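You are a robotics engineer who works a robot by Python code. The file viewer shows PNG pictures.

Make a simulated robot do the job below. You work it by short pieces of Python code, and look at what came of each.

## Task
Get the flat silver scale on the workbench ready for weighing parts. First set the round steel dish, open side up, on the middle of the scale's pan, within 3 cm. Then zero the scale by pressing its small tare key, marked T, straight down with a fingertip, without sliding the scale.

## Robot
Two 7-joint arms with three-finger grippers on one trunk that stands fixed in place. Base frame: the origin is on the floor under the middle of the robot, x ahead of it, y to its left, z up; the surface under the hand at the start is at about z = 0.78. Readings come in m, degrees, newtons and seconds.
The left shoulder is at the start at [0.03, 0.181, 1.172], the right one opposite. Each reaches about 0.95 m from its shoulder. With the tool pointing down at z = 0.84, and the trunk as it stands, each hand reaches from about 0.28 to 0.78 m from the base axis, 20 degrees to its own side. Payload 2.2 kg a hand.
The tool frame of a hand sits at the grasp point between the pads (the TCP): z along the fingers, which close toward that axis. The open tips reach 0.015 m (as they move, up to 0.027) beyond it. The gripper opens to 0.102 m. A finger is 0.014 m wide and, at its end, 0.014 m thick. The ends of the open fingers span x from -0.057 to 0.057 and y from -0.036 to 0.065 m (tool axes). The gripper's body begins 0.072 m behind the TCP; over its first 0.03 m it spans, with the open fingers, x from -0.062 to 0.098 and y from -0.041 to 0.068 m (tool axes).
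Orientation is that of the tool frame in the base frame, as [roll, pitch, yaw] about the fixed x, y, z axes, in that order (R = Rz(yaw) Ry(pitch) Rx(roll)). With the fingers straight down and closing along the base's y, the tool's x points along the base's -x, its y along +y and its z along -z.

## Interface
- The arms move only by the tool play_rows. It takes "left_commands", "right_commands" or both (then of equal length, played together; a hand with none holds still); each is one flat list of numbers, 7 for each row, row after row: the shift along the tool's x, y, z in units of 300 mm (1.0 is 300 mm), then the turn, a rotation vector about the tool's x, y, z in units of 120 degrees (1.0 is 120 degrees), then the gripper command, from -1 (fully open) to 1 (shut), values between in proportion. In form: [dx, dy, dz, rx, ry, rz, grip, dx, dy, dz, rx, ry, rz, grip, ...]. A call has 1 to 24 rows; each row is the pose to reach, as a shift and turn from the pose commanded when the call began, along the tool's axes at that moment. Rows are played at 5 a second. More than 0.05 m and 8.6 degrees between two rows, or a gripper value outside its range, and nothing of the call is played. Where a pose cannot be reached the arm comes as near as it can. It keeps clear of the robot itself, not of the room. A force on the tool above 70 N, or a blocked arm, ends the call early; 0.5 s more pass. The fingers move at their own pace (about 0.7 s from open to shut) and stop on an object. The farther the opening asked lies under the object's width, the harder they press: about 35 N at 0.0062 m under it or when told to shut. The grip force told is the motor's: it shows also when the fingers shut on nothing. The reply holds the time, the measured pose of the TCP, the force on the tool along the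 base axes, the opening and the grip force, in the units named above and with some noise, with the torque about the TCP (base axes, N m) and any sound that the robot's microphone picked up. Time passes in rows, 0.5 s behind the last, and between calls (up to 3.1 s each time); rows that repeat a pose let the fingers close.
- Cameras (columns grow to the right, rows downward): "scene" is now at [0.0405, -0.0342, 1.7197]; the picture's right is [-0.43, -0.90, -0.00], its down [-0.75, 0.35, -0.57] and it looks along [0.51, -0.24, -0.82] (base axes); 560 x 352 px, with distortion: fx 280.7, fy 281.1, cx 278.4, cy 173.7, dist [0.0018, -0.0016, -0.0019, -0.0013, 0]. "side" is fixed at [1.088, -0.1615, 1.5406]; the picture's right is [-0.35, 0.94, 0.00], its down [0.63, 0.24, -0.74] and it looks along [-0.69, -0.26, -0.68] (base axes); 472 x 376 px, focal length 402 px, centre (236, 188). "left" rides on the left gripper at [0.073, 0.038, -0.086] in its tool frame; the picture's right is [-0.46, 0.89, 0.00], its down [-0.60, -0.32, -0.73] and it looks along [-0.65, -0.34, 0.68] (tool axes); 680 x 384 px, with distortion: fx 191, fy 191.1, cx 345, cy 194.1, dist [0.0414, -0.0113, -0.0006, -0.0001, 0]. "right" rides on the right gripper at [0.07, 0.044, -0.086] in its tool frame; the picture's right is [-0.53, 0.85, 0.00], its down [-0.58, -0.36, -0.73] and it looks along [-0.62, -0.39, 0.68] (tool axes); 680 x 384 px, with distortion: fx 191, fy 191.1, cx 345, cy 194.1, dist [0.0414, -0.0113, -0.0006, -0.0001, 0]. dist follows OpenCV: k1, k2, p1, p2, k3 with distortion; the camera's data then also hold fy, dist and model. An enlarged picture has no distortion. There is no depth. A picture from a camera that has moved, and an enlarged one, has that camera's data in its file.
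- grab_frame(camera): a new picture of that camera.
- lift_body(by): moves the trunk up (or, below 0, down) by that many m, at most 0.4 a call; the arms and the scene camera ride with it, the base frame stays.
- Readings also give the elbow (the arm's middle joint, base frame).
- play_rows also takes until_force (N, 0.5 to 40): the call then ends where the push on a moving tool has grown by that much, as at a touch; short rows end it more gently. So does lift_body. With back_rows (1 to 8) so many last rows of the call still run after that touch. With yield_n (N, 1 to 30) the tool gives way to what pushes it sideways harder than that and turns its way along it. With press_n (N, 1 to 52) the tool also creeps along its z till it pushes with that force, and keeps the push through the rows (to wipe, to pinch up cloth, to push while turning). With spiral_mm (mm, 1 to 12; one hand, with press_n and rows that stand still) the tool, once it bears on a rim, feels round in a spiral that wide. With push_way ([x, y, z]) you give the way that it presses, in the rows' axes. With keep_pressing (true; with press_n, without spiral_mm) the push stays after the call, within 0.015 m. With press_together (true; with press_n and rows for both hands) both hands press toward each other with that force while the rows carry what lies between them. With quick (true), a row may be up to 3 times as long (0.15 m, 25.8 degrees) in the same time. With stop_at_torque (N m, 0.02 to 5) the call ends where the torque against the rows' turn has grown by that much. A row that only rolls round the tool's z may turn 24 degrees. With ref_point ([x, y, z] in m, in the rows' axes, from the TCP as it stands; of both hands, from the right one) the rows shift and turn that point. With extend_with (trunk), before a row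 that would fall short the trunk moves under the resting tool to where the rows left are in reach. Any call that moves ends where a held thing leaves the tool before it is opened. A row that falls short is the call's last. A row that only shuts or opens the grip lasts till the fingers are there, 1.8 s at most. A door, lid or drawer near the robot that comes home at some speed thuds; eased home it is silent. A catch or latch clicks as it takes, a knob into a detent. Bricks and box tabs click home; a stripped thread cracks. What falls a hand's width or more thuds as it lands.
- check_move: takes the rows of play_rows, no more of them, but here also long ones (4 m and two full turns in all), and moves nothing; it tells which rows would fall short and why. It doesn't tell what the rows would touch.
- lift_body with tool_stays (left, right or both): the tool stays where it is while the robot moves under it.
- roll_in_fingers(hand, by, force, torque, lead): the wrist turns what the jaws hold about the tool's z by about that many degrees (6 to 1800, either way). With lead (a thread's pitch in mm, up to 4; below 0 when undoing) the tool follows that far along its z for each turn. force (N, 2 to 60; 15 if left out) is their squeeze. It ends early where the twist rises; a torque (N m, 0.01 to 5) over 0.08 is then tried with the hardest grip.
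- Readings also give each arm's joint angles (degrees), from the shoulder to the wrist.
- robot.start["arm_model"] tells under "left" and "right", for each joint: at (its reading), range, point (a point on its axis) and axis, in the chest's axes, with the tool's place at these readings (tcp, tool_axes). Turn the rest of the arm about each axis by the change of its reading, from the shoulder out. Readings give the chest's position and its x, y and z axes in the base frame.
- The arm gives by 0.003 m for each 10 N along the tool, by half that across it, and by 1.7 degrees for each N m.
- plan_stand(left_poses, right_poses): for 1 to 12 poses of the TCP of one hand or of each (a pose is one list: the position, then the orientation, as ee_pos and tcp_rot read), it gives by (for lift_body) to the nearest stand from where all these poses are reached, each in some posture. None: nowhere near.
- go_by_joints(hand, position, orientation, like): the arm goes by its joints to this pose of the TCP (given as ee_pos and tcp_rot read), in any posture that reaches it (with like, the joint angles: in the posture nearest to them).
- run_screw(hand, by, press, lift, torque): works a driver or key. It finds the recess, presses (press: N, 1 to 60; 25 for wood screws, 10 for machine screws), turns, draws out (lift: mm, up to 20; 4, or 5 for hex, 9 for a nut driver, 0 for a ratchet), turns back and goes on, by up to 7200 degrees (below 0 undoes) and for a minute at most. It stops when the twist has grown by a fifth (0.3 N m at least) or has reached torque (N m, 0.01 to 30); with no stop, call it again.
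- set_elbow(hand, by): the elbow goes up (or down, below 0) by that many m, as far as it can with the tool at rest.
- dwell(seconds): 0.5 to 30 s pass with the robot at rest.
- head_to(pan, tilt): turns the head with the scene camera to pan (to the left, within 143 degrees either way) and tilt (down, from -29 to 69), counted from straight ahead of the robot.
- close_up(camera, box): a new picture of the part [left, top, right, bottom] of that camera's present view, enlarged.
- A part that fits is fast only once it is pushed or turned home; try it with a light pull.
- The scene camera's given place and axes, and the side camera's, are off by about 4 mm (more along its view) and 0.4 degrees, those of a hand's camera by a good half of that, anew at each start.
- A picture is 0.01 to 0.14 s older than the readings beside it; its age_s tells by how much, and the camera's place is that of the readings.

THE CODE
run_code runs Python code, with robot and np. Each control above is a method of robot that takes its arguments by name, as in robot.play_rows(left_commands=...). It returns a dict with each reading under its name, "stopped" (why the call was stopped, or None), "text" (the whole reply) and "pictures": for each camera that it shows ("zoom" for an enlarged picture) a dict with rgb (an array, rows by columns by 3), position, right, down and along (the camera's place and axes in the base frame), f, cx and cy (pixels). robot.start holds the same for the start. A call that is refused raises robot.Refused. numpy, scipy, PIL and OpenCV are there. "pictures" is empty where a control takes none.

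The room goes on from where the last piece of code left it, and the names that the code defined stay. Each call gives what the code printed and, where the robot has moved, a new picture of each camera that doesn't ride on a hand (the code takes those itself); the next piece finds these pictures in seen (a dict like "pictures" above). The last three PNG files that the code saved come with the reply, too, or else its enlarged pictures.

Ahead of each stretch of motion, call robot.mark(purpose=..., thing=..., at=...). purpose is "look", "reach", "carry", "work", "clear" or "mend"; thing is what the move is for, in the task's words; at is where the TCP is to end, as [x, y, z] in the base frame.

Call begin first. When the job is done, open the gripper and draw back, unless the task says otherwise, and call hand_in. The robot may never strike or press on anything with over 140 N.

Request:
begin()

```text
The code runs in /workdir/runs/start0.
t: 0.0
left_ee_pos: [0.4922, -0.0425, 1.0946]
left_tcp_rot: [179.9, -0.1, -180.0]
left_force: [0.5, -0.3, -0.5]
left_torque: [0.01, 0.01, 0.01]
left_opening: 0.1
left_grasp_force: 0.1
left_joint angles: [-29.7, 29.2, 14.4, 88.7, -20.3, 59.4, 41.9]
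left_elbow: [0.2436, 0.1574, 1.4696]
right_ee_pos: [0.4474, -0.547, 1.0697]
right_tcp_rot: [179.9, -0.1, 179.9]
right_force: [-1.0, 0.2, 0.2]
right_torque: [0.01, -0.01, -0.03]
right_opening: 0.0995
right_grasp_force: 0.0
right_joint angles: [35.7, 17.8, 7.6, 84.8, -18.9, 59.1, -27.6]
right_elbow: [0.1703, -0.389, 1.4483]
trunk travel left (down, up): [-0.256, 0.284]
chest position: [0.0041, -0.0022, 1.17]
chest axes: [[1.0, 0.0002, -0.0029], [-0.0002, 1.0, 0.0018], [0.0029, -0.0018, 1.0]]
head pan, tilt: [-25.4, 55.4]
at 0 s; pictures: scene, side
```

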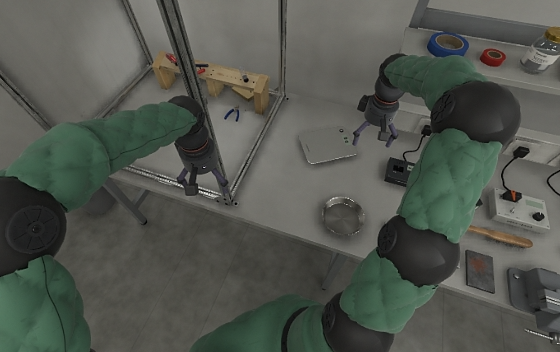

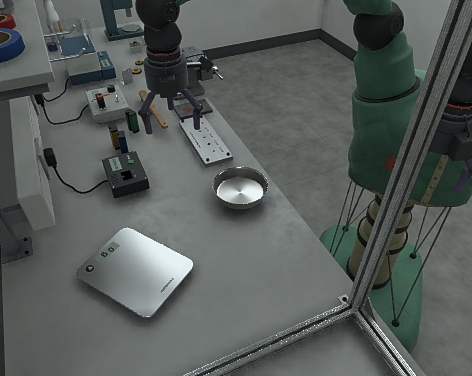

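```python
from PIL import Image
import cv2
print(robot.start.keys())
for k,p in robot.start['pictures'].items():
    print(k,{a:b for a,b in p.items() if a!='rgb'})
def save(p,name): Image.fromarray(np.asarray(p['rgb']).astype(np.uint8)).save(name)
Z={}
def cu(cam,box,name):
    r=robot.close_up(camera=cam,box=box); p=r['pictures']['zoom']; Z[name]=p; save(p,name+'.png'); print(name,p['rgb'].shape,{a:b for a,b in p.items() if a!='rgb'}); return p
cu('side',[65,215,205,327],'side_scale')
cu('side',[200,155,280,219],'side_dish')
cu('scene',[290,115,370,175],'scene_scale')
```

```text
dict_keys(['stopped', 'text', 't', 'left_ee_pos', 'left_tcp_rot', 'left_force', 'left_torque', 'left_opening', 'left_grasp_force', 'left_joint angles', 'left_elbow', 'right_ee_pos', 'right_tcp_rot', 'right_force', 'right_torque', 'right_opening', 'right_grasp_force', 'right_joint angles', 'right_elbow', 'trunk travel left (down, up)', 'chest position', 'chest axes', 'head pan, tilt', 'pictures', 'arm_model'])
scene {'position': array([ 0.0405, -0.0342,  1.7197]), 'right': array([-4.283e-01, -9.036e-01, -4.000e-04]), 'down': array([-0.7454,  0.3536, -0.5651]), 'along': array([ 0.5108, -0.2417, -0.825 ]), 'f': 280.7, 'cx': 278.4, 'cy': 173.7, 'fy': 281.1, 'dist': array([ 0.0018, -0.0016, -0.0019, -0.0013,  0.    ]), 'model': 'radial', 'age_s': 0.037}
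right {'position': array([ 0.3774, -0.5042,  1.157 ]), 'right': array([0.5341, 0.8455, 0.0028]), 'down': array([ 0.5762, -0.3664,  0.7306]), 'along': array([ 0.6187, -0.3886, -0.6828]), 'f': 191.0, 'cx': 345.0, 'cy': 194.1, 'fy': 191.1, 'dist': array([ 0.0414, -0.0113, -0.0006, -0.0001,  0.    ]), 'model': 'radial', 'age_s': 0.028}
left {'position': array([ 0.4211, -0.0039,  1.1796]), 'right': array([4.628e-01, 8.865e-01, 1.000e-04]), 'down': array([ 0.606 , -0.3164,  0.7298]), 'along': array([ 0.647 , -0.3376, -0.6836]), 'f': 191.0, 'cx': 345.0, 'cy': 194.1, 'fy': 191.1, 'dist': array([ 0.0414, -0.0113, -0.0006, -0.0001,  0.    ]), 'model': 'radial', 'age_s': 0.043}
side {'position': array([ 1.088 , -0.1615,  1.5406]), 'right': array([-0.3519,  0.936 ,  0.    ]), 'down': array([ 0.633 ,  0.238 , -0.7367]), 'along': array([-0.6896, -0.2593, -0.6762]), 'f': 402.1, 'cx': 236.0, 'cy': 188.0, 'age_s': 0.072}
side_scale (376, 472, 3) {'position': array([ 1.088 , -0.1615,  1.5406]), 'right': array([-0.3519,  0.936 ,  0.    ]), 'down': array([ 0.633 ,  0.238 , -0.7367]), 'along': array([-0.6896, -0.2593, -0.6762]), 'f': 1350.0, 'cx': 575.1, 'cy': -90.6, 'age_s': 0.072}
side_dish (376, 472, 3) {'position': array([ 1.088 , -0.1615,  1.5406]), 'right': array([-0.3519,  0.936 ,  0.    ]), 'down': array([ 0.633 ,  0.238 , -0.7367]), 'along': array([-0.6896, -0.2593, -0.6762]), 'f': 2362.5, 'cx': 212.5, 'cy': 193.9, 'age_s': 0.072}
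scene_scale (350, 560, 3) {'position': array([ 0.0405, -0.0342,  1.7197]), 'right': array([-4.283e-01, -9.036e-01, -4.000e-04]), 'down': array([-0.7454,  0.3536, -0.5651]), 'along': array([ 0.5108, -0.2417, -0.825 ]), 'f': 1639.8, 'cx': -21.7, 'cy': 341.8, 'age_s': 0.037}
at 0 s; pictures: side_scale.png, side_dish.png, scene_scale.png
```

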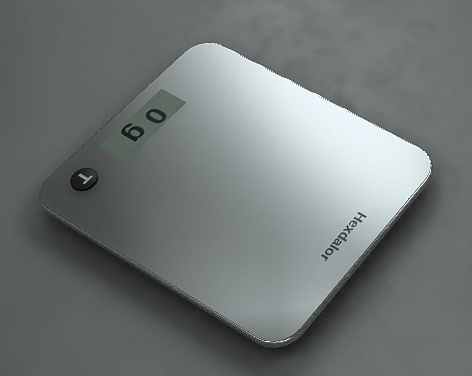

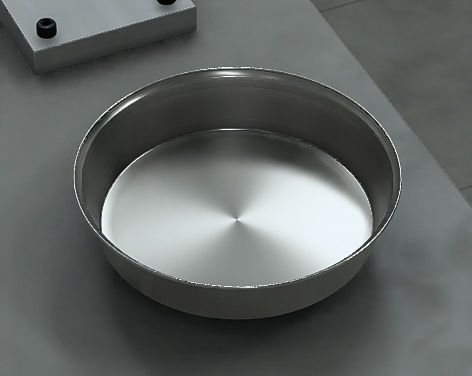

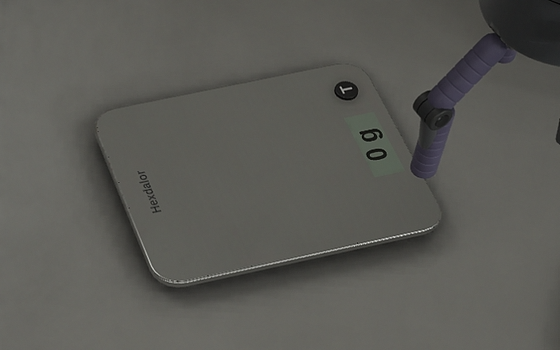

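```python
cu('scene',[305,187,385,243],'scene_dish')
r=robot.grab_frame(camera='right'); Z['right0']=r['pictures']['right']; save(Z['right0'],'right0.png')
r=robot.grab_frame(camera='left'); Z['left0']=r['pictures']['left']; save(Z['left0'],'left0.png')
print(robot.start['arm_model'])
```

```text
scene_dish (350, 560, 3) {'position': array([ 0.0405, -0.0342,  1.7197]), 'right': array([-4.283e-01, -9.036e-01, -4.000e-04]), 'down': array([-0.7454,  0.3536, -0.5651]), 'along': array([ 0.5108, -0.2417, -0.825 ]), 'f': 1750.1, 'cx': -136.1, 'cy': -83.0, 'age_s': 0.037}
{'left': {'at': [-29.67, 29.2, 14.43, 88.71, -20.26, 59.41, 41.85], 'range': [[-129.0, 129.0], [-84.0, 118.0], [-26.0, 95.0], [2.0, 147.0], [-164.0, 164.0], [-115.0, 115.0], [-172.0, 172.0]], 'point': [[0.0271, 0.1257, -0.1562], [0.0266, 0.1834, 0.0011], [0.1055, 0.1973, 0.1703], [0.2412, 0.1621, 0.3], [0.3346, 0.0962, 0.275], [0.4859, -0.0391, 0.1565], [0.4862, -0.0392, 0.0865]], 'axis': [[-0.0027, 0.3446, 0.9388], [0.4959, 0.8156, -0.298], [0.4959, 0.8156, -0.298], [0.4959, 0.8156, -0.298], [-0.6437, 0.5756, 0.5043], [0.6671, 0.745, 0.0011], [-0.0047, 0.0027, 1.0]], 'slides': [False, False, False, False, False, False, False], 'tcp': [0.4869, -0.0397, -0.072], 'tool_axes': [[-1.0, -0.0002, -0.0047], [-0.0002, 1.0, -0.0027], [0.0047, -0.0027, -1.0]]}, 'right': {'at': [35.74, 17.8, 7.58, 84.78, -18.86, 59.09, -27.55], 'range': [[-129.0, 129.0], [-84.0, 118.0], [-26.0, 95.0], [2.0, 147.0], [-164.0, 164.0], [-115.0, 115.0], [-172.0, 172.0]], 'point': [[0.0271, -0.122, -0.1557], [0.0266, -0.1791, 0.0017], [0.0726, -0.2713, 0.158], [0.1653, -0.3864, 0.2791], [0.2603, -0.4497, 0.2538], [0.4397, -0.5432, 0.1342], [0.44, -0.5434, 0.0642]], 'axis': [[0.0027, 0.3412, -0.94], [0.5832, 0.763, 0.2786], [0.5832, 0.763, 0.2786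], [0.5832, 0.763, 0.2786], [0.7635, -0.3977, -0.5089], [0.4623, 0.8867, 0.0004], [0.0052, -0.0022, -1.0]], 'slides': [False, False, False, False, False, False, False], 'tcp': [0.4409, -0.5437, -0.0943], 'tool_axes': [[-1.0, -0.0003, -0.0052], [-0.0003, 1.0, -0.0022], [0.0052, -0.0022, -1.0]]}}
at 0 s; pictures: scene_dish.png, right0.png, left0.png
```

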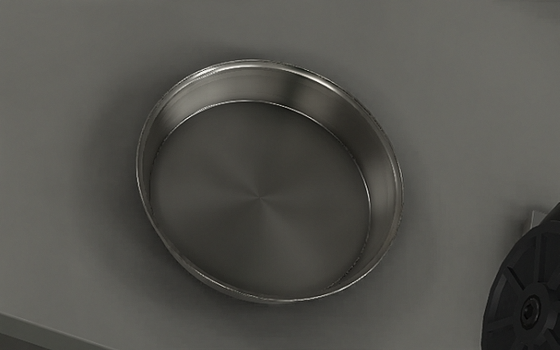

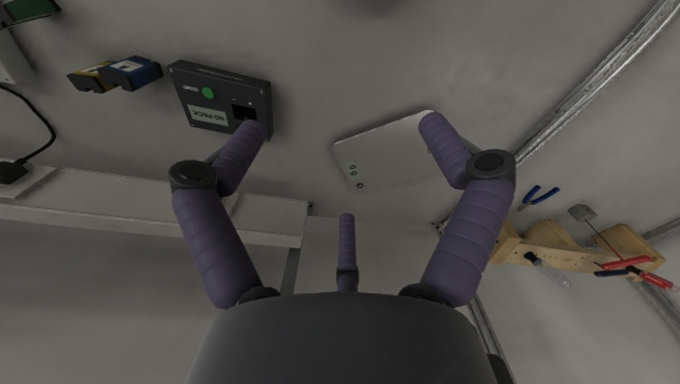

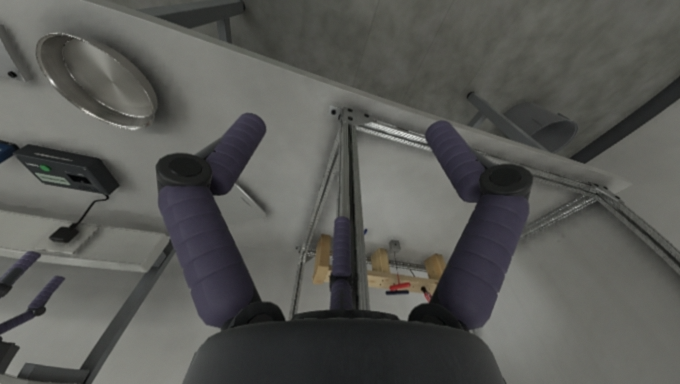

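```python
from scipy.optimize import least_squares
from scipy.spatial.transform import Rotation as Rot
def ray(p,u,v):
    if 'dist' in p:
        K=np.array([[p['f'],0,p['cx']],[0,p.get('fy',p['f']),p['cy']],[0,0,1]])
        x,y=cv2.undistortPoints(np.array([[[u,v]]],float),K,np.array(p['dist']))[0,0]
    else: x,y=(u-p['cx'])/p['f'],(v-p['cy'])/p['f']
    d=np.array(p['right'])*x+np.array(p['down'])*y+np.array(p['along']); return np.array(p['position']),d/np.linalg.norm(d)
def onz(p,u,v,z):
    o,d=ray(p,u,v); return o+d*(z-o[2])/d[2]
def tri(*obs):
    A=np.zeros((3,3));b=np.zeros(3);rs=[ray(*o) for o in obs]
    for o,d in rs:
        M=np.eye(3)-np.outer(d,d);A+=M;b+=M@o
    X=np.linalg.solve(A,b); return X,[np.linalg.norm(np.cross(X-o,d)) for o,d in rs]
def proj(p,X):
    X=np.atleast_2d(X)-p['position']; c=np.stack([X@p['right'],X@p['down'],X@p['along']],1)
    if 'dist' in p:
        K=np.array([[p['f'],0,p['cx']],[0,p.get('fy',p['f']),p['cy']],[0,0,1]])
        return cv2.projectPoints(c,np.zeros(3),np.zeros(3),K,np.array(p['dist']))[0][:,0]
    return np.stack([c[:,0]/c[:,2]*p['f']+p['cx'],c[:,1]/c[:,2]*p['f']+p['cy']],1)
np.set_printoptions(precision=4,suppress=True)
print('key',tri((Z['side_scale'],84,179),(Z['scene_scale'],346,90)))
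print('dish floor c',tri((Z['side_dish'],237,219),(Z['scene_dish'],259,198)))
for a,b in [((161,89),(375,177)),((186,103),(375,177))]: pass
print('disp',tri((Z['side_scale'],186,103),(Z['scene_scale'],374,177)))
print('disp',tri((Z['side_scale'],161,89),(Z['scene_scale'],405,170)))
print('disp',tri((Z['side_scale'],101,147),(Z['scene_scale'],374,112)))
for n in ['side_dish','scene_dish','side_scale','scene_scale']:
    im=Image.fromarray(Z[n]['rgb'].astype(np.uint8)); im.resize((im.width*2,im.height*2),Image.LANCZOS).save(n+'_2.png')
```

```text
key (array([ 0.6983, -0.655 ,  0.8027]), [np.float64(0.001235504839318979), np.float64(0.001235504839319161)])
dish floor c (array([ 0.3385, -0.4296,  0.7931]), [np.float64(0.0017675521455229476), np.float64(0.001767552145522748)])
disp (array([ 0.6178, -0.6282,  0.8008]), [np.float64(0.0013741598754810145), np.float64(0.0013741598754811388)])
disp (array([ 0.6134, -0.6517,  0.8013]), [np.float64(0.0010981766197791765), np.float64(0.0010981766197791481)])
disp (array([ 0.671 , -0.662 ,  0.8012]), [np.float64(0.0005101237230023553), np.float64(0.0005101237230027839)])
at 0 s; pictures: scene_dish_2.png, side_scale_2.png, scene_scale_2.png
```

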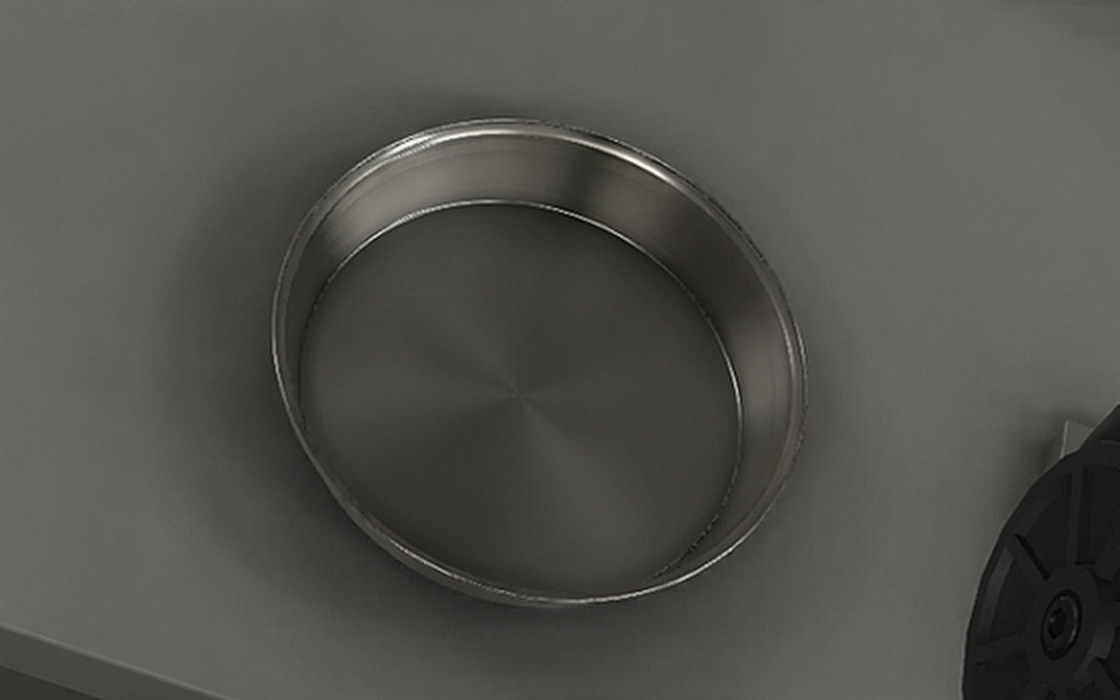

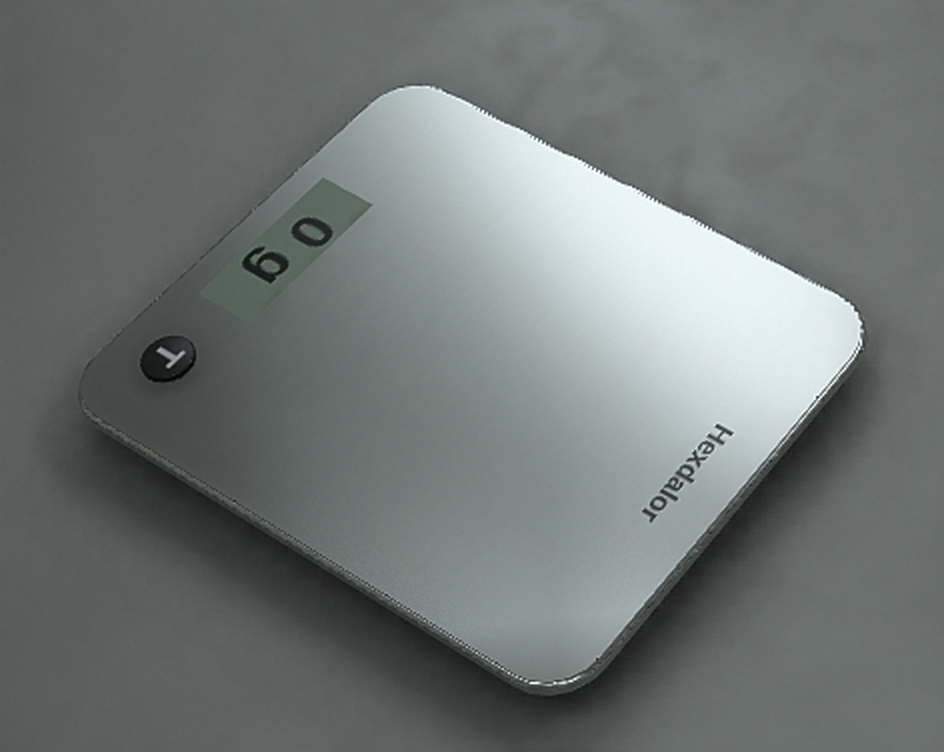

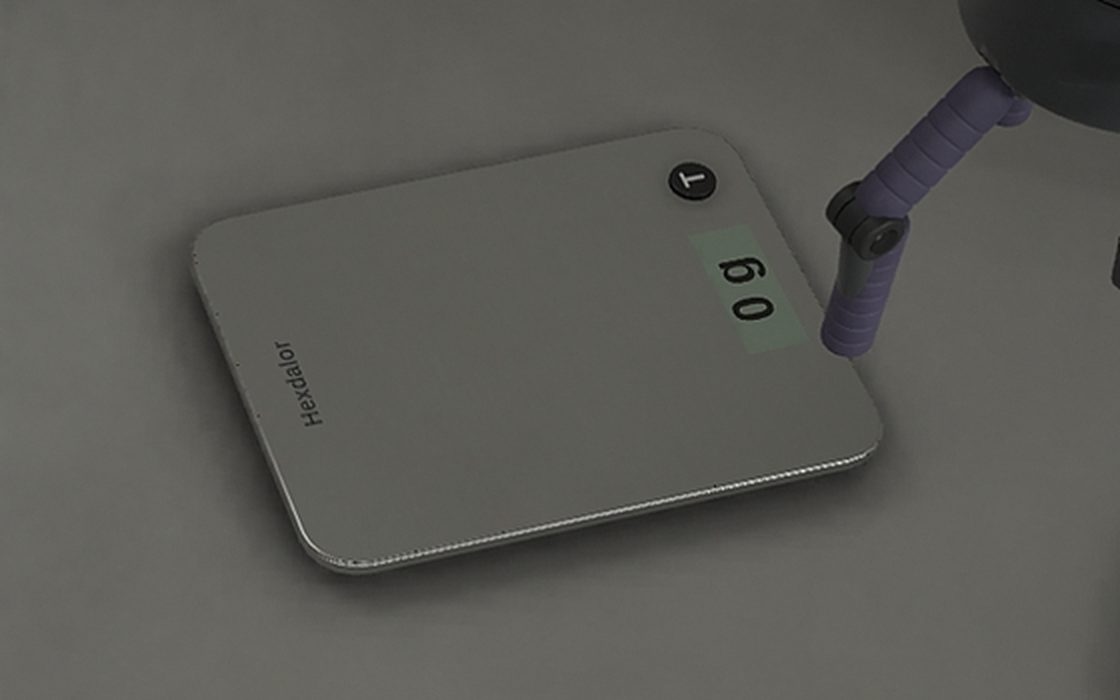

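View /workdir/runs/start0/side_dish_2.png

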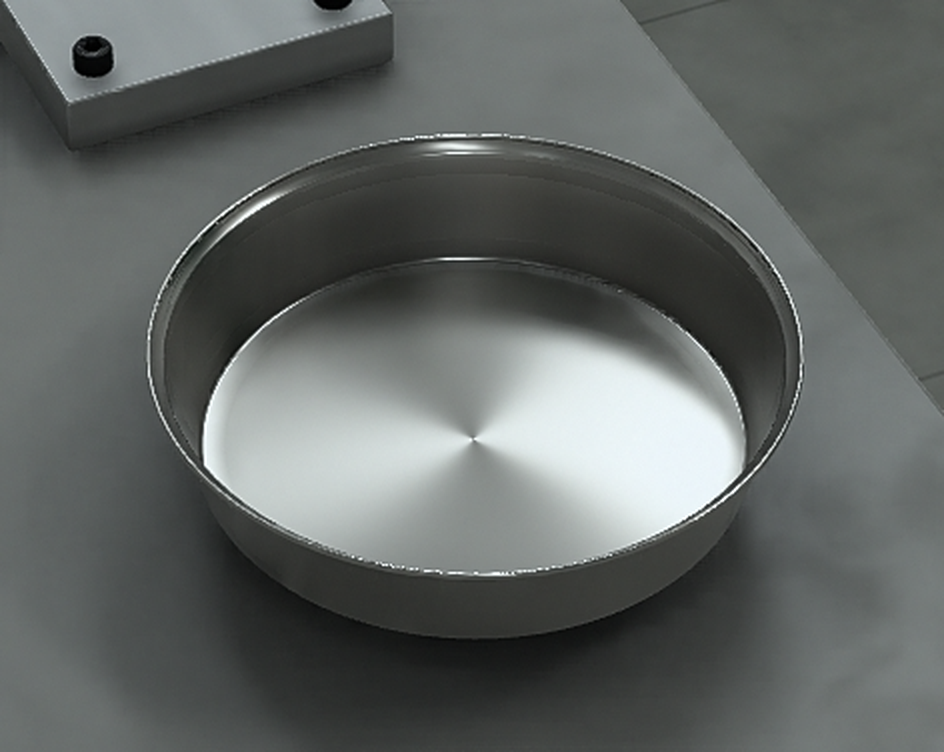

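```python
rim_side=np.array([(147,355),(804,360),(474,133),(478,577),(250,189),(700,195),(200,475),(745,483),(330,549),(640,546)])/2
rim_scene=np.array([(272,335),(808,385),(505,118),(570,603),(330,185),(700,188),(310,460),(420,563),(740,540),(400,140)])/2
fl_side=np.array([(202,440),(746,440),(465,258),(300,305),(640,298)])/2
fl_scene=np.array([(300,385),(742,410),(500,201),(380,234),(660,259),(710,529)])/2
def fitc(obs,x0):
    def res(x):
        return [np.linalg.norm(onz(p,u,v,x[2])[:2]-x[:2])-x[3] for p,P in obs for u,v in P]
    s=least_squares(res,x0); return s.x,np.abs(s.fun).max()
print(fitc([(Z['side_dish'],rim_side),(Z['scene_dish'],rim_scene)],[.34,-.43,.82,.07]))
print(fitc([(Z['side_dish'],fl_side),(Z['scene_dish'],fl_scene)],[.34,-.43,.79,.06]))
# scale outline
def line(p,a,b,z): return onz(p,a[0]/2,a[1]/2,z)[:2],onz(p,b[0]/2,b[1]/2,z)[:2]
def isect(l,m):
    t=np.linalg.solve(np.array([l[1]-l[0],m[0]-m[1]]).T,m[0]-l[0]); return l[0]+t[0]*(l[1]-l[0])
for n,E in [('side_scale',[((100,355),(370,105)),((460,97),(830,290)),((850,365),(610,655)),((510,678),(110,432))]),('scene_scale',[((745,160),(875,415)),((850,458),(380,563)),((300,525),(195,275)),((230,216),(670,129))])]:
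    L=[line(Z[n],a,b,0.801) for a,b in E]; C=np.array([isect(L[i],L[(i+1)%4]) for i in range(4)]); print(C,C.mean(0),[np.linalg.norm(C[i]-C[i-1]) for i in range(4)])
cu('right',[320,100,480,200],'r_scale')
cu('left',[20,20,200,140],'l_dish')
cu('side',[120,60,220,140],'side_grip')
```

```text
(array([ 0.3382, -0.4294,  0.8233,  0.0749]), np.float64(0.00215475289167974))
(array([ 0.3385, -0.4299,  0.7936,  0.0631]), np.float64(0.0016384078319250373))
[[ 0.5577 -0.6526]
 [ 0.5987 -0.4401]
 [ 0.7631 -0.4703]
 [ 0.7235 -0.6831]] [ 0.6607 -0.5615] [np.float64(0.16866878289533757), np.float64(0.21637959910560237), np.float64(0.1671947217157911), np.float64(0.2164596126547426)]
[[ 0.5581 -0.6487]
 [ 0.5959 -0.4372]
 [ 0.762  -0.4663]
 [ 0.7211 -0.6831]] [ 0.6593 -0.5588] [np.float64(0.1665963076736422), np.float64(0.2148015389117802), np.float64(0.1685797645071852), np.float64(0.22061719675391947)]
r_scale (385, 680, 3) {'position': array([ 0.3774, -0.5042,  1.157 ]), 'right': array([0.5341, 0.8455, 0.0028]), 'down': array([ 0.5762, -0.3664,  0.7306]), 'along': array([ 0.6187, -0.3886, -0.6828]), 'f': 742.9, 'cx': 130.4, 'cy': 362.0, 'age_s': 0.028}
l_dish (385, 680, 3) {'position': array([ 0.4211, -0.0039,  1.1796]), 'right': array([0.4628, 0.8865, 0.0001]), 'down': array([ 0.606 , -0.3164,  0.7298]), 'along': array([ 0.647 , -0.3376, -0.6836]), 'f': 603.5, 'cx': 1075.0, 'cy': 549.0, 'age_s': 0.043}
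side_grip (376, 472, 3) {'position': array([ 1.088 , -0.1615,  1.5406]), 'right': array([-0.3519,  0.936 ,  0.    ]), 'down': array([ 0.633 ,  0.238 , -0.7367]), 'along': array([-0.6896, -0.2593, -0.6762]), 'f': 1890.0, 'cx': 546.2, 'cy': 601.6, 'age_s': 0.072}
at 0 s; pictures: r_scale.png, l_dish.png, side_grip.png
```

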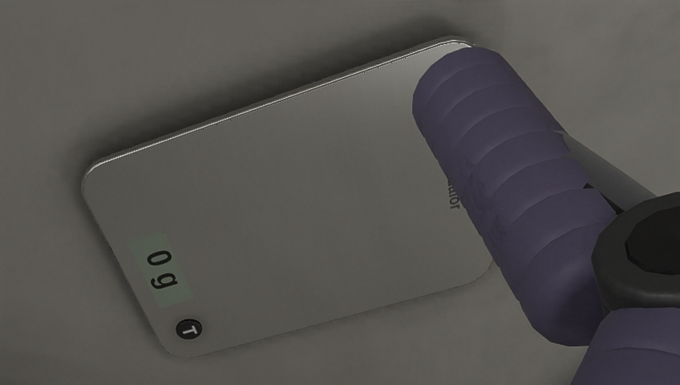

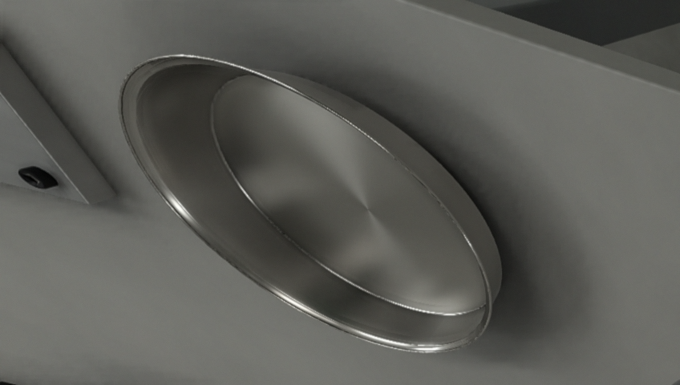

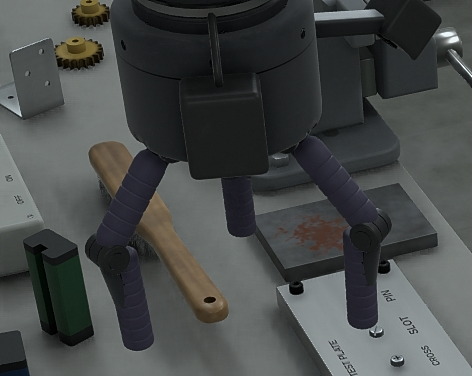

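```python
print('key',tri((Z['side_scale'],84,179),(Z['scene_scale'],346,90),(Z['r_scale'],188.5,329)))
print('dish floor c',tri((Z['side_dish'],237,219),(Z['scene_dish'],259,198),(Z['l_dish'],367,209)))
rim_l=np.array([(119,105),(180,54),(300,94),(420,180),(493,305),(430,352),(300,312),(180,217)])
print(fitc([(Z['side_dish'],rim_side),(Z['scene_dish'],rim_scene),(Z['l_dish'],rim_l)],[.34,-.43,.82,.07]))
for z in [.775,.78,.785,.79]: 
    P=onz(Z['side_dish'],239,319.5,z); print(z,np.linalg.norm(P[:2]-onz(Z['side_dish'],237,219,.7935)[:2]))
# finger tips in side picture vs model
p0=np.array(robot.start['right_ee_pos']);R0=Rot.from_euler('xyz',robot.start['right_tcp_rot'],degrees=True)
tips=np.array([[0,.058,.015],[.05,-.029,.015],[-.05,-.029,.015]])
W=p0+R0.apply(tips); print(proj(Z['side_grip'],W),proj(Z['scene_scale'],W),proj(Z['right0'],W))
cu('side',[60,100,320,330],'side_mid')
cu('scene',[200,60,480,280],'scene_mid')
```

```text
key (array([ 0.6973, -0.6569,  0.7999]), [np.float64(0.0013205323679175687), np.float64(0.0028163110326971676), np.float64(0.0023075184829879788)])
dish floor c (array([ 0.3378, -0.4295,  0.7922]), [np.float64(0.0021640149299817927), np.float64(0.0016403332208321162), np.float64(0.0011973296837001232)])
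(array([ 0.3379, -0.4292,  0.8223,  0.0749]), np.float64(0.0031059846100185695))
0.775 0.046833782503724795
0.78 0.05173044492377424
0.785 0.05662746329186982
0.79 0.06152475261378546
[[366.9178 324.2102]
 [246.1794 233.0669]
 [142.493  345.0396]] [[426.6856 174.4152]
 [619.3632 186.2549]
 [506.7317  61.1847]] [[435.3051 122.0319]
 [256.6353 129.0335]
 [348.3376 216.9746]]
side_mid (376, 472, 3) {'position': array([ 1.088 , -0.1615,  1.5406]), 'right': array([-0.3519,  0.936 ,  0.    ]), 'down': array([ 0.633 ,  0.238 , -0.7367]), 'along': array([-0.6896, -0.2593, -0.6762]), 'f': 657.4, 'cx': 311.2, 'cy': 143.9, 'age_s': 0.072}
scene_mid (350, 560, 3) {'position': array([ 0.0405, -0.0342,  1.7197]), 'right': array([-0.4283, -0.9036, -0.0004]), 'down': array([-0.7454,  0.3536, -0.5651]), 'along': array([ 0.5108, -0.2417, -0.825 ]), 'f': 446.5, 'cx': 181.3, 'cy': 180.1, 'age_s': 0.037}
at 0 s; pictures: side_mid.png, scene_mid.png
```

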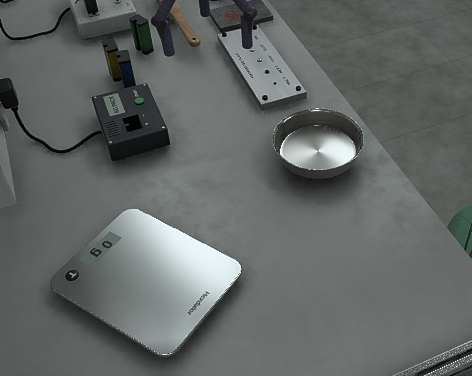

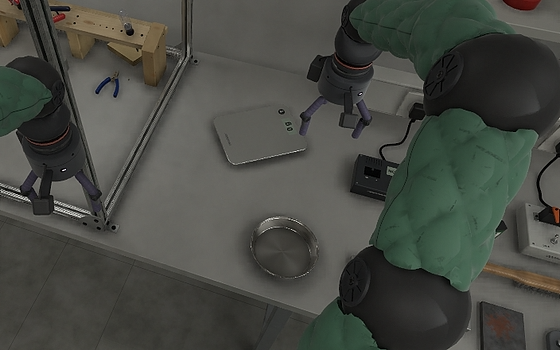

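```python
from scipy.spatial.transform import Slerp
Rdown=Rot.from_euler('xyz',[180,0,180],degrees=True)
def az(a): a=np.radians(a); return np.array([np.cos(a),np.sin(a),0])
def ori(yaw,lean_az,lean):
    # wrist leans toward lean_az
    ax=np.cross([0,0,1],az(lean_az)); return Rot.from_rotvec(ax*np.radians(lean))*Rot.from_euler('z',yaw,degrees=True)*Rdown
def pose(p,R): return list(map(float,p))+list(map(float,R.as_euler('xyz',degrees=True)))
def gcmd(op): return float(np.clip(1-2*op/0.102,-1,1))
cur=dict(p=p0.copy(),R=R0,g=-1.0)
def rows(path):
    out=[]
    for p,R,g in path:
        out+=list(cur['R'].inv().apply(p-cur['p'])/0.3)+list((cur['R'].inv()*R).as_rotvec(degrees=True)/120)+[g]
    return [float(x) for x in out]
dishc=np.array([0.338,-0.4293,0]); Rg=ori(0,150,18)
pg=dishc+az(150)*0.077+[0,0,0.822]
ppre=pg-Rg.apply([0,0,1])*0.07
ulong=np.array([0.185,0.983,0]); scalec=np.array([0.6595,-0.5615,0]); tgt=scalec+ulong*0.010
pp=tgt+az(150)*0.077+[0,0,0.837]
key=np.array([0.6973,-0.6565,0.801])
print(robot.check_move(right_commands=rows([(ppre,Rg,0),(pg,Rg,0),(pg+[0,0,.07],Rg,0),(pp+[0,0,.05],Rg,0),(pp,Rg,0),(pp-Rg.apply([0,0,.06]),Rg,0)]))['text'])
for lean in [0,15,20,25,30,35]:
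    Rk=ori(54,144,lean); pk=key-Rk.apply([0,0.008,0.025])
    print(lean,robot.check_move(right_commands=rows([(pp,Rg,0),(pk+[0,0,.04],Rk,1),(pk-[0,0,.005],Rk,1)]))['text'])
    print('   ',robot.plan_stand(right_poses=[pose(pk+[0,0,.04],Rk),pose(pk-[0,0,.005],Rk)])['text'])
```

```text
every row is in reach
0 right hand would fall short: row 2, 3 (row 2: the arm is stretched; short by 0.081 m and 24.0 degrees; no clear posture reaches the last pose from here; with extend_with the robot looks for a place from which the rows are in reach)
    by: None
15 right hand would fall short: row 2, 3 (row 2: the arm is stretched; short by 0.041 m and 12.0 degrees; no clear posture reaches the last pose from here; with extend_with the robot looks for a place from which the rows are in reach)
    by: None
20 right hand would fall short: row 2, 3 (row 2: the arm is stretched; short by 0.022 m and 6.0 degrees; no clear posture reaches the last pose from here; it does with the tool turned by [-18.0, -24.0, 0.0] degrees about the base axes; with extend_with the robot looks for a place from which the rows are in reach)
    by: None
25 right hand would fall short: row 3 (row 3: the arm is stretched; short by 0.023 m and 0.0 degrees; the last pose is in reach with the trunk moved by -0.05 m; with extend_with the robot looks for a place from which the rows are in reach)
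    by: None
30 every row is in reach
    by: None
35 every row is in reach
    by: -0.1
at 0 s; pictures: scene, side
```

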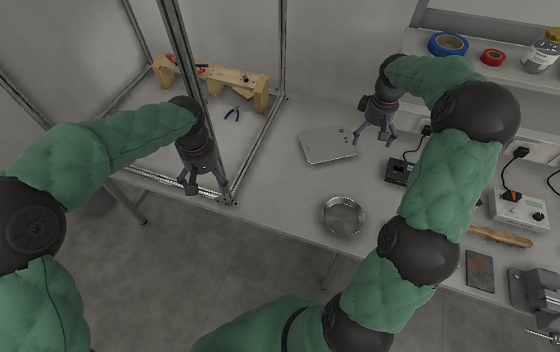

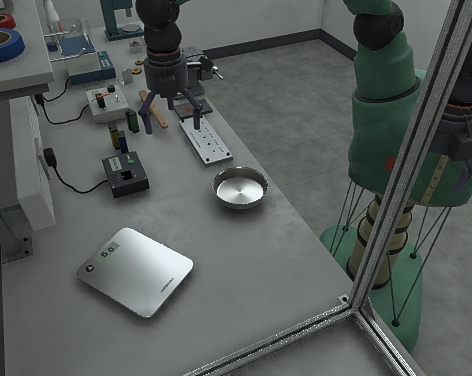

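```python
def ease(t): return 0.5-0.5*np.cos(np.pi*t)
def bez(P,t):
    P=[np.array(q,float) for q in P]
    while len(P)>1: P=[a*(1-t)+b*t for a,b in zip(P[:-1],P[1:])]
    return P[0]
def curve(ctrl,R1,g1,n,rot=(0,1),gr=(0,1),e=ease):
    P=[cur['p']]+list(ctrl); ts=np.linspace(0,1,400); Q=np.array([bez(P,t) for t in ts]); s=np.r_[0,np.cumsum(np.linalg.norm(np.diff(Q,axis=0),axis=1))]; s/=max(s[-1],1e-9)
    sl=Slerp([0,1],Rot.concatenate([cur['R'],R1])); out=[]
    for i in range(1,n+1):
        u=e(i/n); t=np.interp(u,s,ts)
        ur=e(np.clip((i/n-rot[0])/(rot[1]-rot[0]),0,1)); ug=np.clip((i/n-gr[0])/(gr[1]-gr[0]),0,1)
        out.append((bez(P,t),sl(ur),cur['g']+(g1-cur['g'])*ug))
    return out
def play(path,**kw):
    global last
    r=robot.play_rows(right_commands=rows(path),**kw); last=r
    if r['stopped'] is None: cur.update(p=path[-1][0],R=path[-1][1],g=path[-1][2])
    else: cur.update(p=np.array(r['right_ee_pos']),R=Rot.from_euler('xyz',r['right_tcp_rot'],degrees=True),g=path[-1][2])
    print('\n'.join(l for l in r['text'].split('\n') if not l.startswith('left_'))); print('stopped',r['stopped'],'| cmd',np.array(pose(cur['p'],cur['R']))); return r
robot.mark(purpose='reach',thing='round steel dish',at=list(map(float,pg)))
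r=play(curve([ppre+[0,0,0.08]  ,ppre],Rg,gcmd(0.04),12))
r=robot.grab_frame(camera='right'); Z['right1']=r['pictures']['right']; save(Z['right1'],'right1.png')
im=Image.open('right1.png'); im.resize((1360,768),Image.LANCZOS).save('right1_2.png')
cu('side',[195,125,315,221],'side_pre')
```

```text
t: 4.0
right_ee_pos: [0.2514, -0.3805, 0.8914]
right_tcp_rot: [-170.5, 15.5, -178.6]
right_force: [0.2, 0.6, -1.1]
right_torque: [-0.02, 0.0, -0.01]
right_opening: 0.0381
right_grasp_force: 0.0
right_joint angles: [47.5, -45.3, 81.1, 109.8, -75.1, 7.2, 22.6]
right_elbow: [0.0357, -0.2763, 1.4168]
right joints allow a turn about the tool's z of: [190.0, -280.0]
trunk travel left (down, up): [-0.256, 0.284]
chest position: [0.0017, -0.0013, 1.1709]
chest axes: [[1.0, 0.0, -0.002], [0.0, 1.0, 0.001], [0.002, -0.001, 1.0]]
head pan, tilt: [-25.4, 55.4]
stopped None | cmd [   0.2526   -0.38      0.8886 -170.7724   15.5225 -178.7397]
side_pre (376, 472, 3) {'position': array([ 1.088 , -0.1615,  1.5406]), 'right': array([-0.3519,  0.936 ,  0.    ]), 'down': array([ 0.633 ,  0.238 , -0.7367]), 'along': array([-0.6896, -0.2593, -0.6762]), 'f': 1575.0, 'cx': 161.6, 'cy': 246.8, 'age_s': 0.097}
at 4 s; pictures: scene, side, right1.png, right1_2.png, side_pre.png
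```

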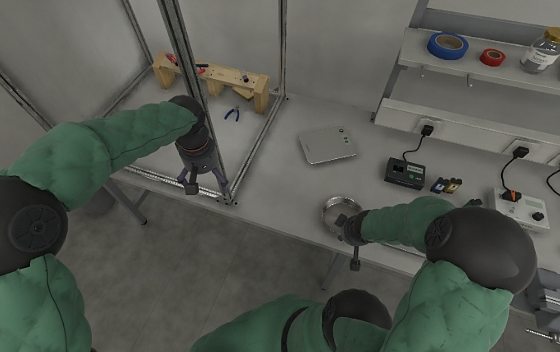

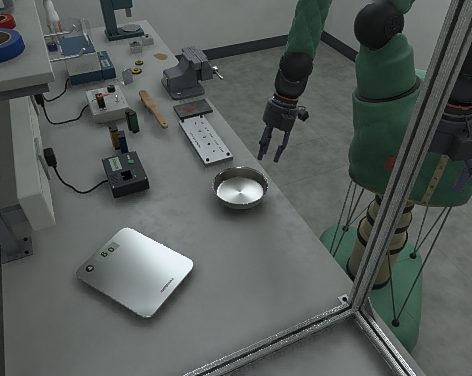

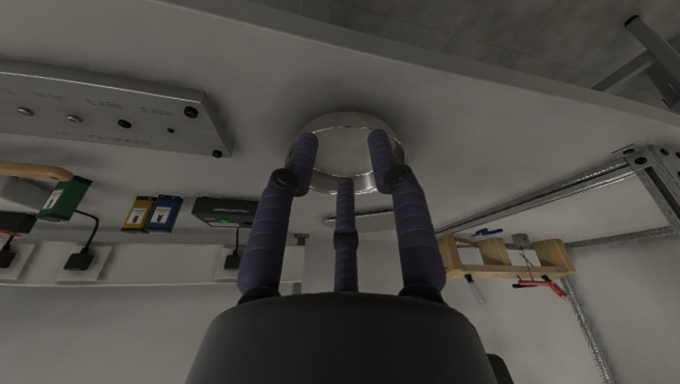

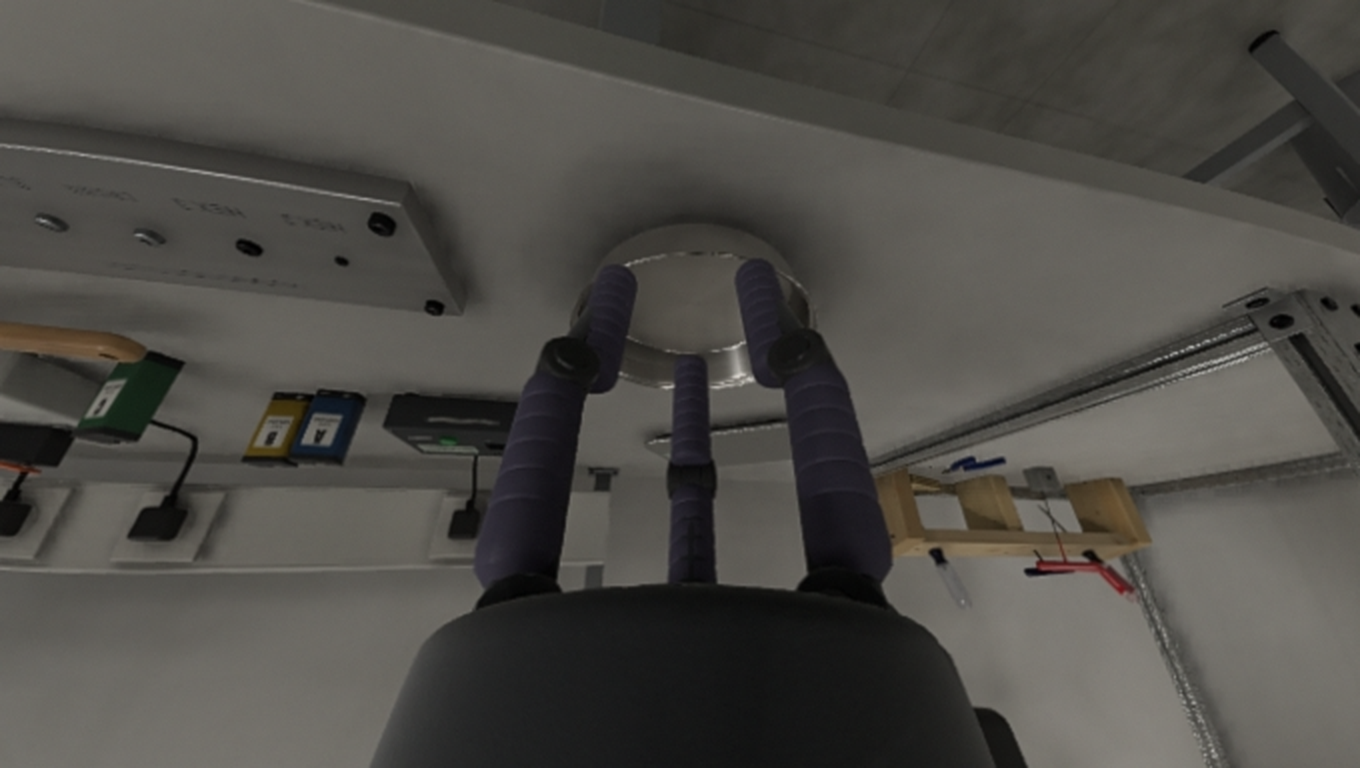

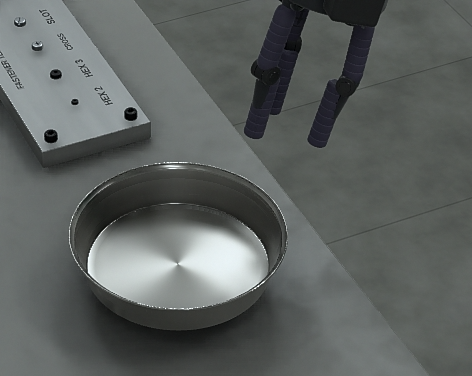

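```python
p=cu('right',[255,100,435,202],'r_dish')
def circ(c,r,z): a=np.linspace(0,2*np.pi,48,endpoint=False); return np.c_[c[0]+r*np.cos(a),c[1]+r*np.sin(a),np.full(48,z)]
def overlay(n,sets,s=2):
    im=cv2.resize(Z[n]['rgb'].astype(np.uint8),None,fx=s,fy=s,interpolation=cv2.INTER_CUBIC); im=np.clip(im*1.4,0,255).astype(np.uint8)
    for X,col in sets:
        for u,v in proj(Z[n],X): cv2.circle(im,(int(round(u*s)),int(round(v*s))),2,col,-1)
    Image.fromarray(im).save(n+'_o.png')
pm=np.array(last['right_ee_pos']);Rm=Rot.from_euler('xyz',last['right_tcp_rot'],degrees=True)
def tipsW(pm,Rm,op,ext=.025): r_=op/2+.007; return pm+Rm.apply([[r_*np.cos(a),r_*np.sin(a),ext] for a in np.radians([90,210,330])])
S=[(circ(dishc,.0749,.8223),(255,0,0)),(circ(dishc,.064,.790),(0,255,0)),(tipsW(pm,Rm,.0381),(255,255,0))]
overlay('r_dish',S);overlay('side_pre',S)
print('bolt1',tri((Z['side_pre'],131,112),(Z['right1'],381/2,226/2)))
print('bolt2',tri((Z['side_pre'],51,133.5),(Z['right1'],434/2,310/2)))
print('plate corner bottom',tri((Z['side_pre'],44,167),(Z['right1'],467/2,301/2)))
```

```text
r_dish (385, 680, 3) {'position': array([ 0.1625, -0.3249,  0.9471]), 'right': array([0.5339, 0.8455, 0.009 ]), 'down': array([ 0.3522, -0.232 ,  0.9068]), 'along': array([ 0.7687, -0.481 , -0.4216]), 'f': 727.6, 'cx': 339.9, 'cy': 354.7, 'age_s': 0.053}
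bolt1 (array([ 0.1994, -0.52  ,  0.7998]), [np.float64(0.0014567769035245123), np.float64(0.0014567769035244013)])
bolt2 (array([ 0.246 , -0.5664,  0.8003]), [np.float64(0.0015795678248003149), np.float64(0.0015795678248004769)])
plate corner bottom (array([ 0.2628, -0.5661,  0.7818]), [np.float64(0.0007172406455146841), np.float64(0.0007172406455146906)])
at 4 s; pictures: r_dish.png, r_dish_o.png, side_pre_o.png
```

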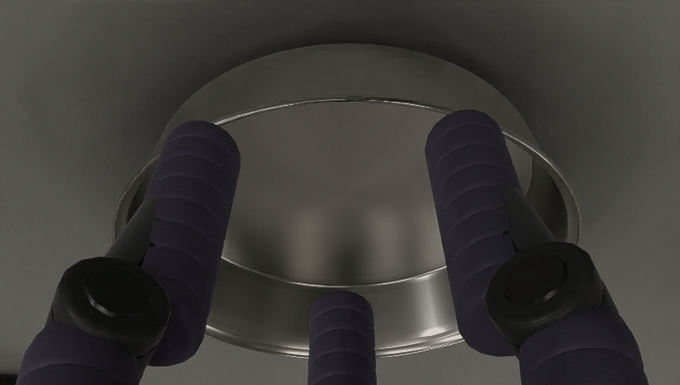

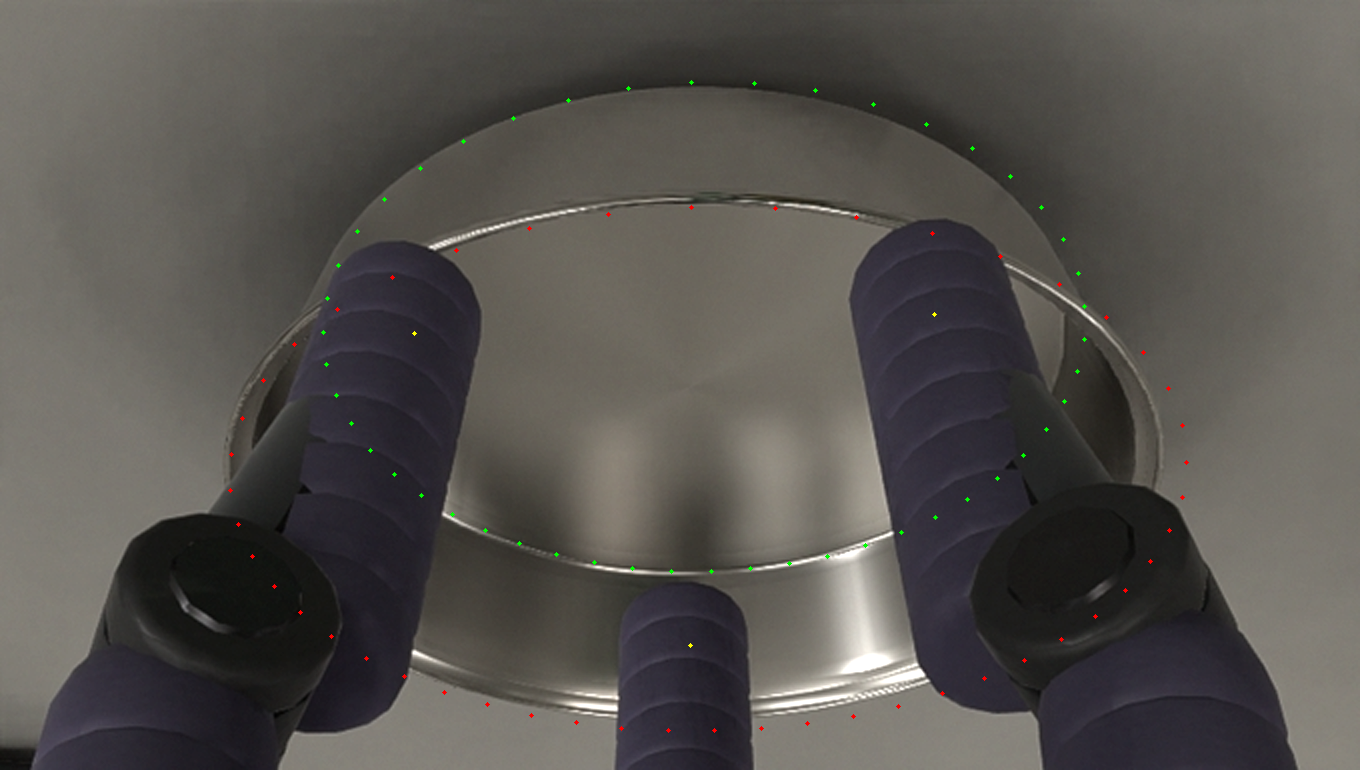

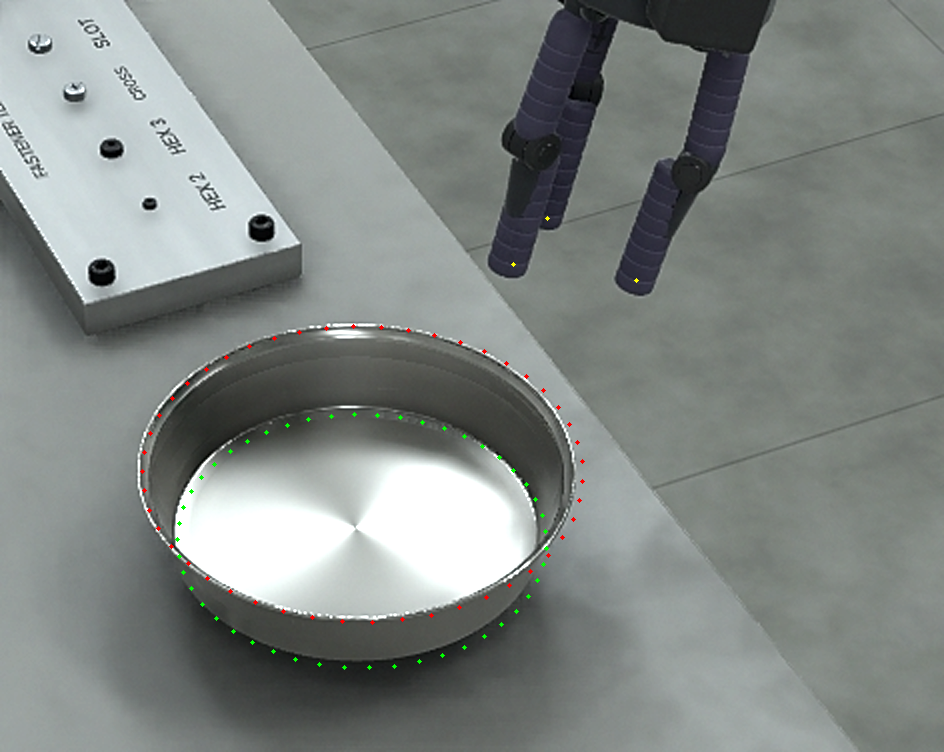

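```python
rim_r=np.array([(223,455),(1163,440),(700,192),(560,207),(850,209),(280,335),(1090,305),(430,665),(600,716),(780,713),(900,688)])/2
bot_r=np.array([(700,86),(568,100),(463,138),(384,196),(815,97),(920,133),(1000,192)])/2
bot_s=np.array([(478,639),(350,617),(270,576),(600,618),(690,570)])/2
print(fitc([(Z['side_dish'],rim_side),(Z['r_dish'],rim_r)],[.34,-.43,.82,.07]))
print(fitc([(Z['side_dish'],rim_side),(Z['r_dish'],rim_r),(Z['scene_dish'],rim_scene),(Z['l_dish'],rim_l)],[.34,-.43,.82,.07]))
print(fitc([(Z['side_dish'],bot_s),(Z['r_dish'],bot_r)],[.34,-.43,.79,.06]))
print(tri((Z['side_dish'],237,219),(Z['r_dish'],345,194)))
for z in [.816,.819,.822]:
    Q=np.array([onz(Z['r_dish'],u,v,z)[:2] for u,v in rim_r]); s=least_squares(lambda x:np.linalg.norm(Q-x[:2],axis=1)-x[2],[.34,-.43,.07]); print(z,s.x,abs(s.fun).max())
print('shelf corner',tri((seen['scene'],397,57),(seen['side'],51,72)), 'rail',tri((seen['scene'],374,122),(seen['side'],54,226)))
```

```text
(array([ 0.3357, -0.4313,  0.8202,  0.0742]), np.float64(0.00484116695881151))
(array([ 0.337 , -0.4303,  0.8203,  0.0747]), np.float64(0.004740130067908008))
(array([ 0.3366, -0.4313,  0.7896,  0.0628]), np.float64(0.0005974241491108478))
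(array([ 0.3365, -0.4315,  0.7915]), [np.float64(0.000500492654088354), np.float64(0.0005004926540882193)])
0.816 [ 0.342  -0.4334  0.076 ] 0.0031370243891699345
0.819 [ 0.3379 -0.431   0.0743] 0.0030652390001139757
0.822 [ 0.3338 -0.4285  0.0726] 0.0029934530324758207
shelf corner (array([ 0.5878, -0.6953,  1.2135]), [np.float64(0.0007275384018824808), np.float64(0.0007275384018824363)]) rail (array([ 0.6485, -0.7791,  0.8445]), [np.float64(0.000882126911024071), np.float64(0.0008821269110239016)])
at 4 s; pictures: none, as the robot has not moved
```

```python
dishc=np.array([0.3367,-0.431,0])
pg=dishc+az(150)*0.0755+[0,0,0.822]
off=np.array(last['right_ee_pos'])-cur['p']
robot.mark(purpose='reach',thing='round steel dish',at=list(map(float,pg)))
path=curve([pg-off*0.8],Rg,gcmd(0.03),6)
path+= [(path[-1][0],Rg,gcmd(0.014)),(path[-1][0],Rg,1.0)]
r=play(path)
cu('side',[195,135,305,223],'side_g')
cu('right',[195,90,495,260],'r_g')
```

```text
t: 6.6
right_ee_pos: [0.2722, -0.3931, 0.823]
right_tcp_rot: [-170.6, 15.7, -178.3]
right_force: [1.8, 0.9, 1.1]
right_mean force: [0.86, 1.01, 0.16]
right_torque: [-0.21, -0.12, 0.18]
right_opening: 0.006
right_grasp_force: 34.7
right_joint angles: [49.6, -36.9, 95.1, 91.1, -108.0, 5.9, 53.7]
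right_elbow: [0.0729, -0.3007, 1.3586]
right joints allow a turn about the tool's z of: [120.0, -280.0]
trunk travel left (down, up): [-0.256, 0.284]
chest position: [0.0019, -0.001, 1.1709]
chest axes: [[1.0, 0.0001, -0.0022], [-0.0001, 1.0, 0.0008], [0.0022, -0.0008, 1.0]]
head pan, tilt: [-25.4, 55.4]
stopped None | cmd [   0.2723   -0.3928    0.8197 -170.7724   15.5225 -178.7397]
side_g (376, 472, 3) {'position': array([ 1.088 , -0.1615,  1.5406]), 'right': array([-0.3519,  0.936 ,  0.    ]), 'down': array([ 0.633 ,  0.238 , -0.7367]), 'along': array([-0.6896, -0.2593, -0.6762]), 'f': 1718.2, 'cx': 176.2, 'cy': 226.5, 'age_s': 0.079}
r_g (385, 680, 3) {'position': array([ 0.1827, -0.3399,  0.8794]), 'right': array([0.5273, 0.8496, 0.0112]), 'down': array([ 0.3516, -0.2302,  0.9074]), 'along': array([ 0.7736, -0.4745, -0.4201]), 'f': 436.5, 'cx': 339.8, 'cy': 234.9, 'age_s': 0.036}
at 7 s; pictures: scene, side, side_g.png, r_g.png
```

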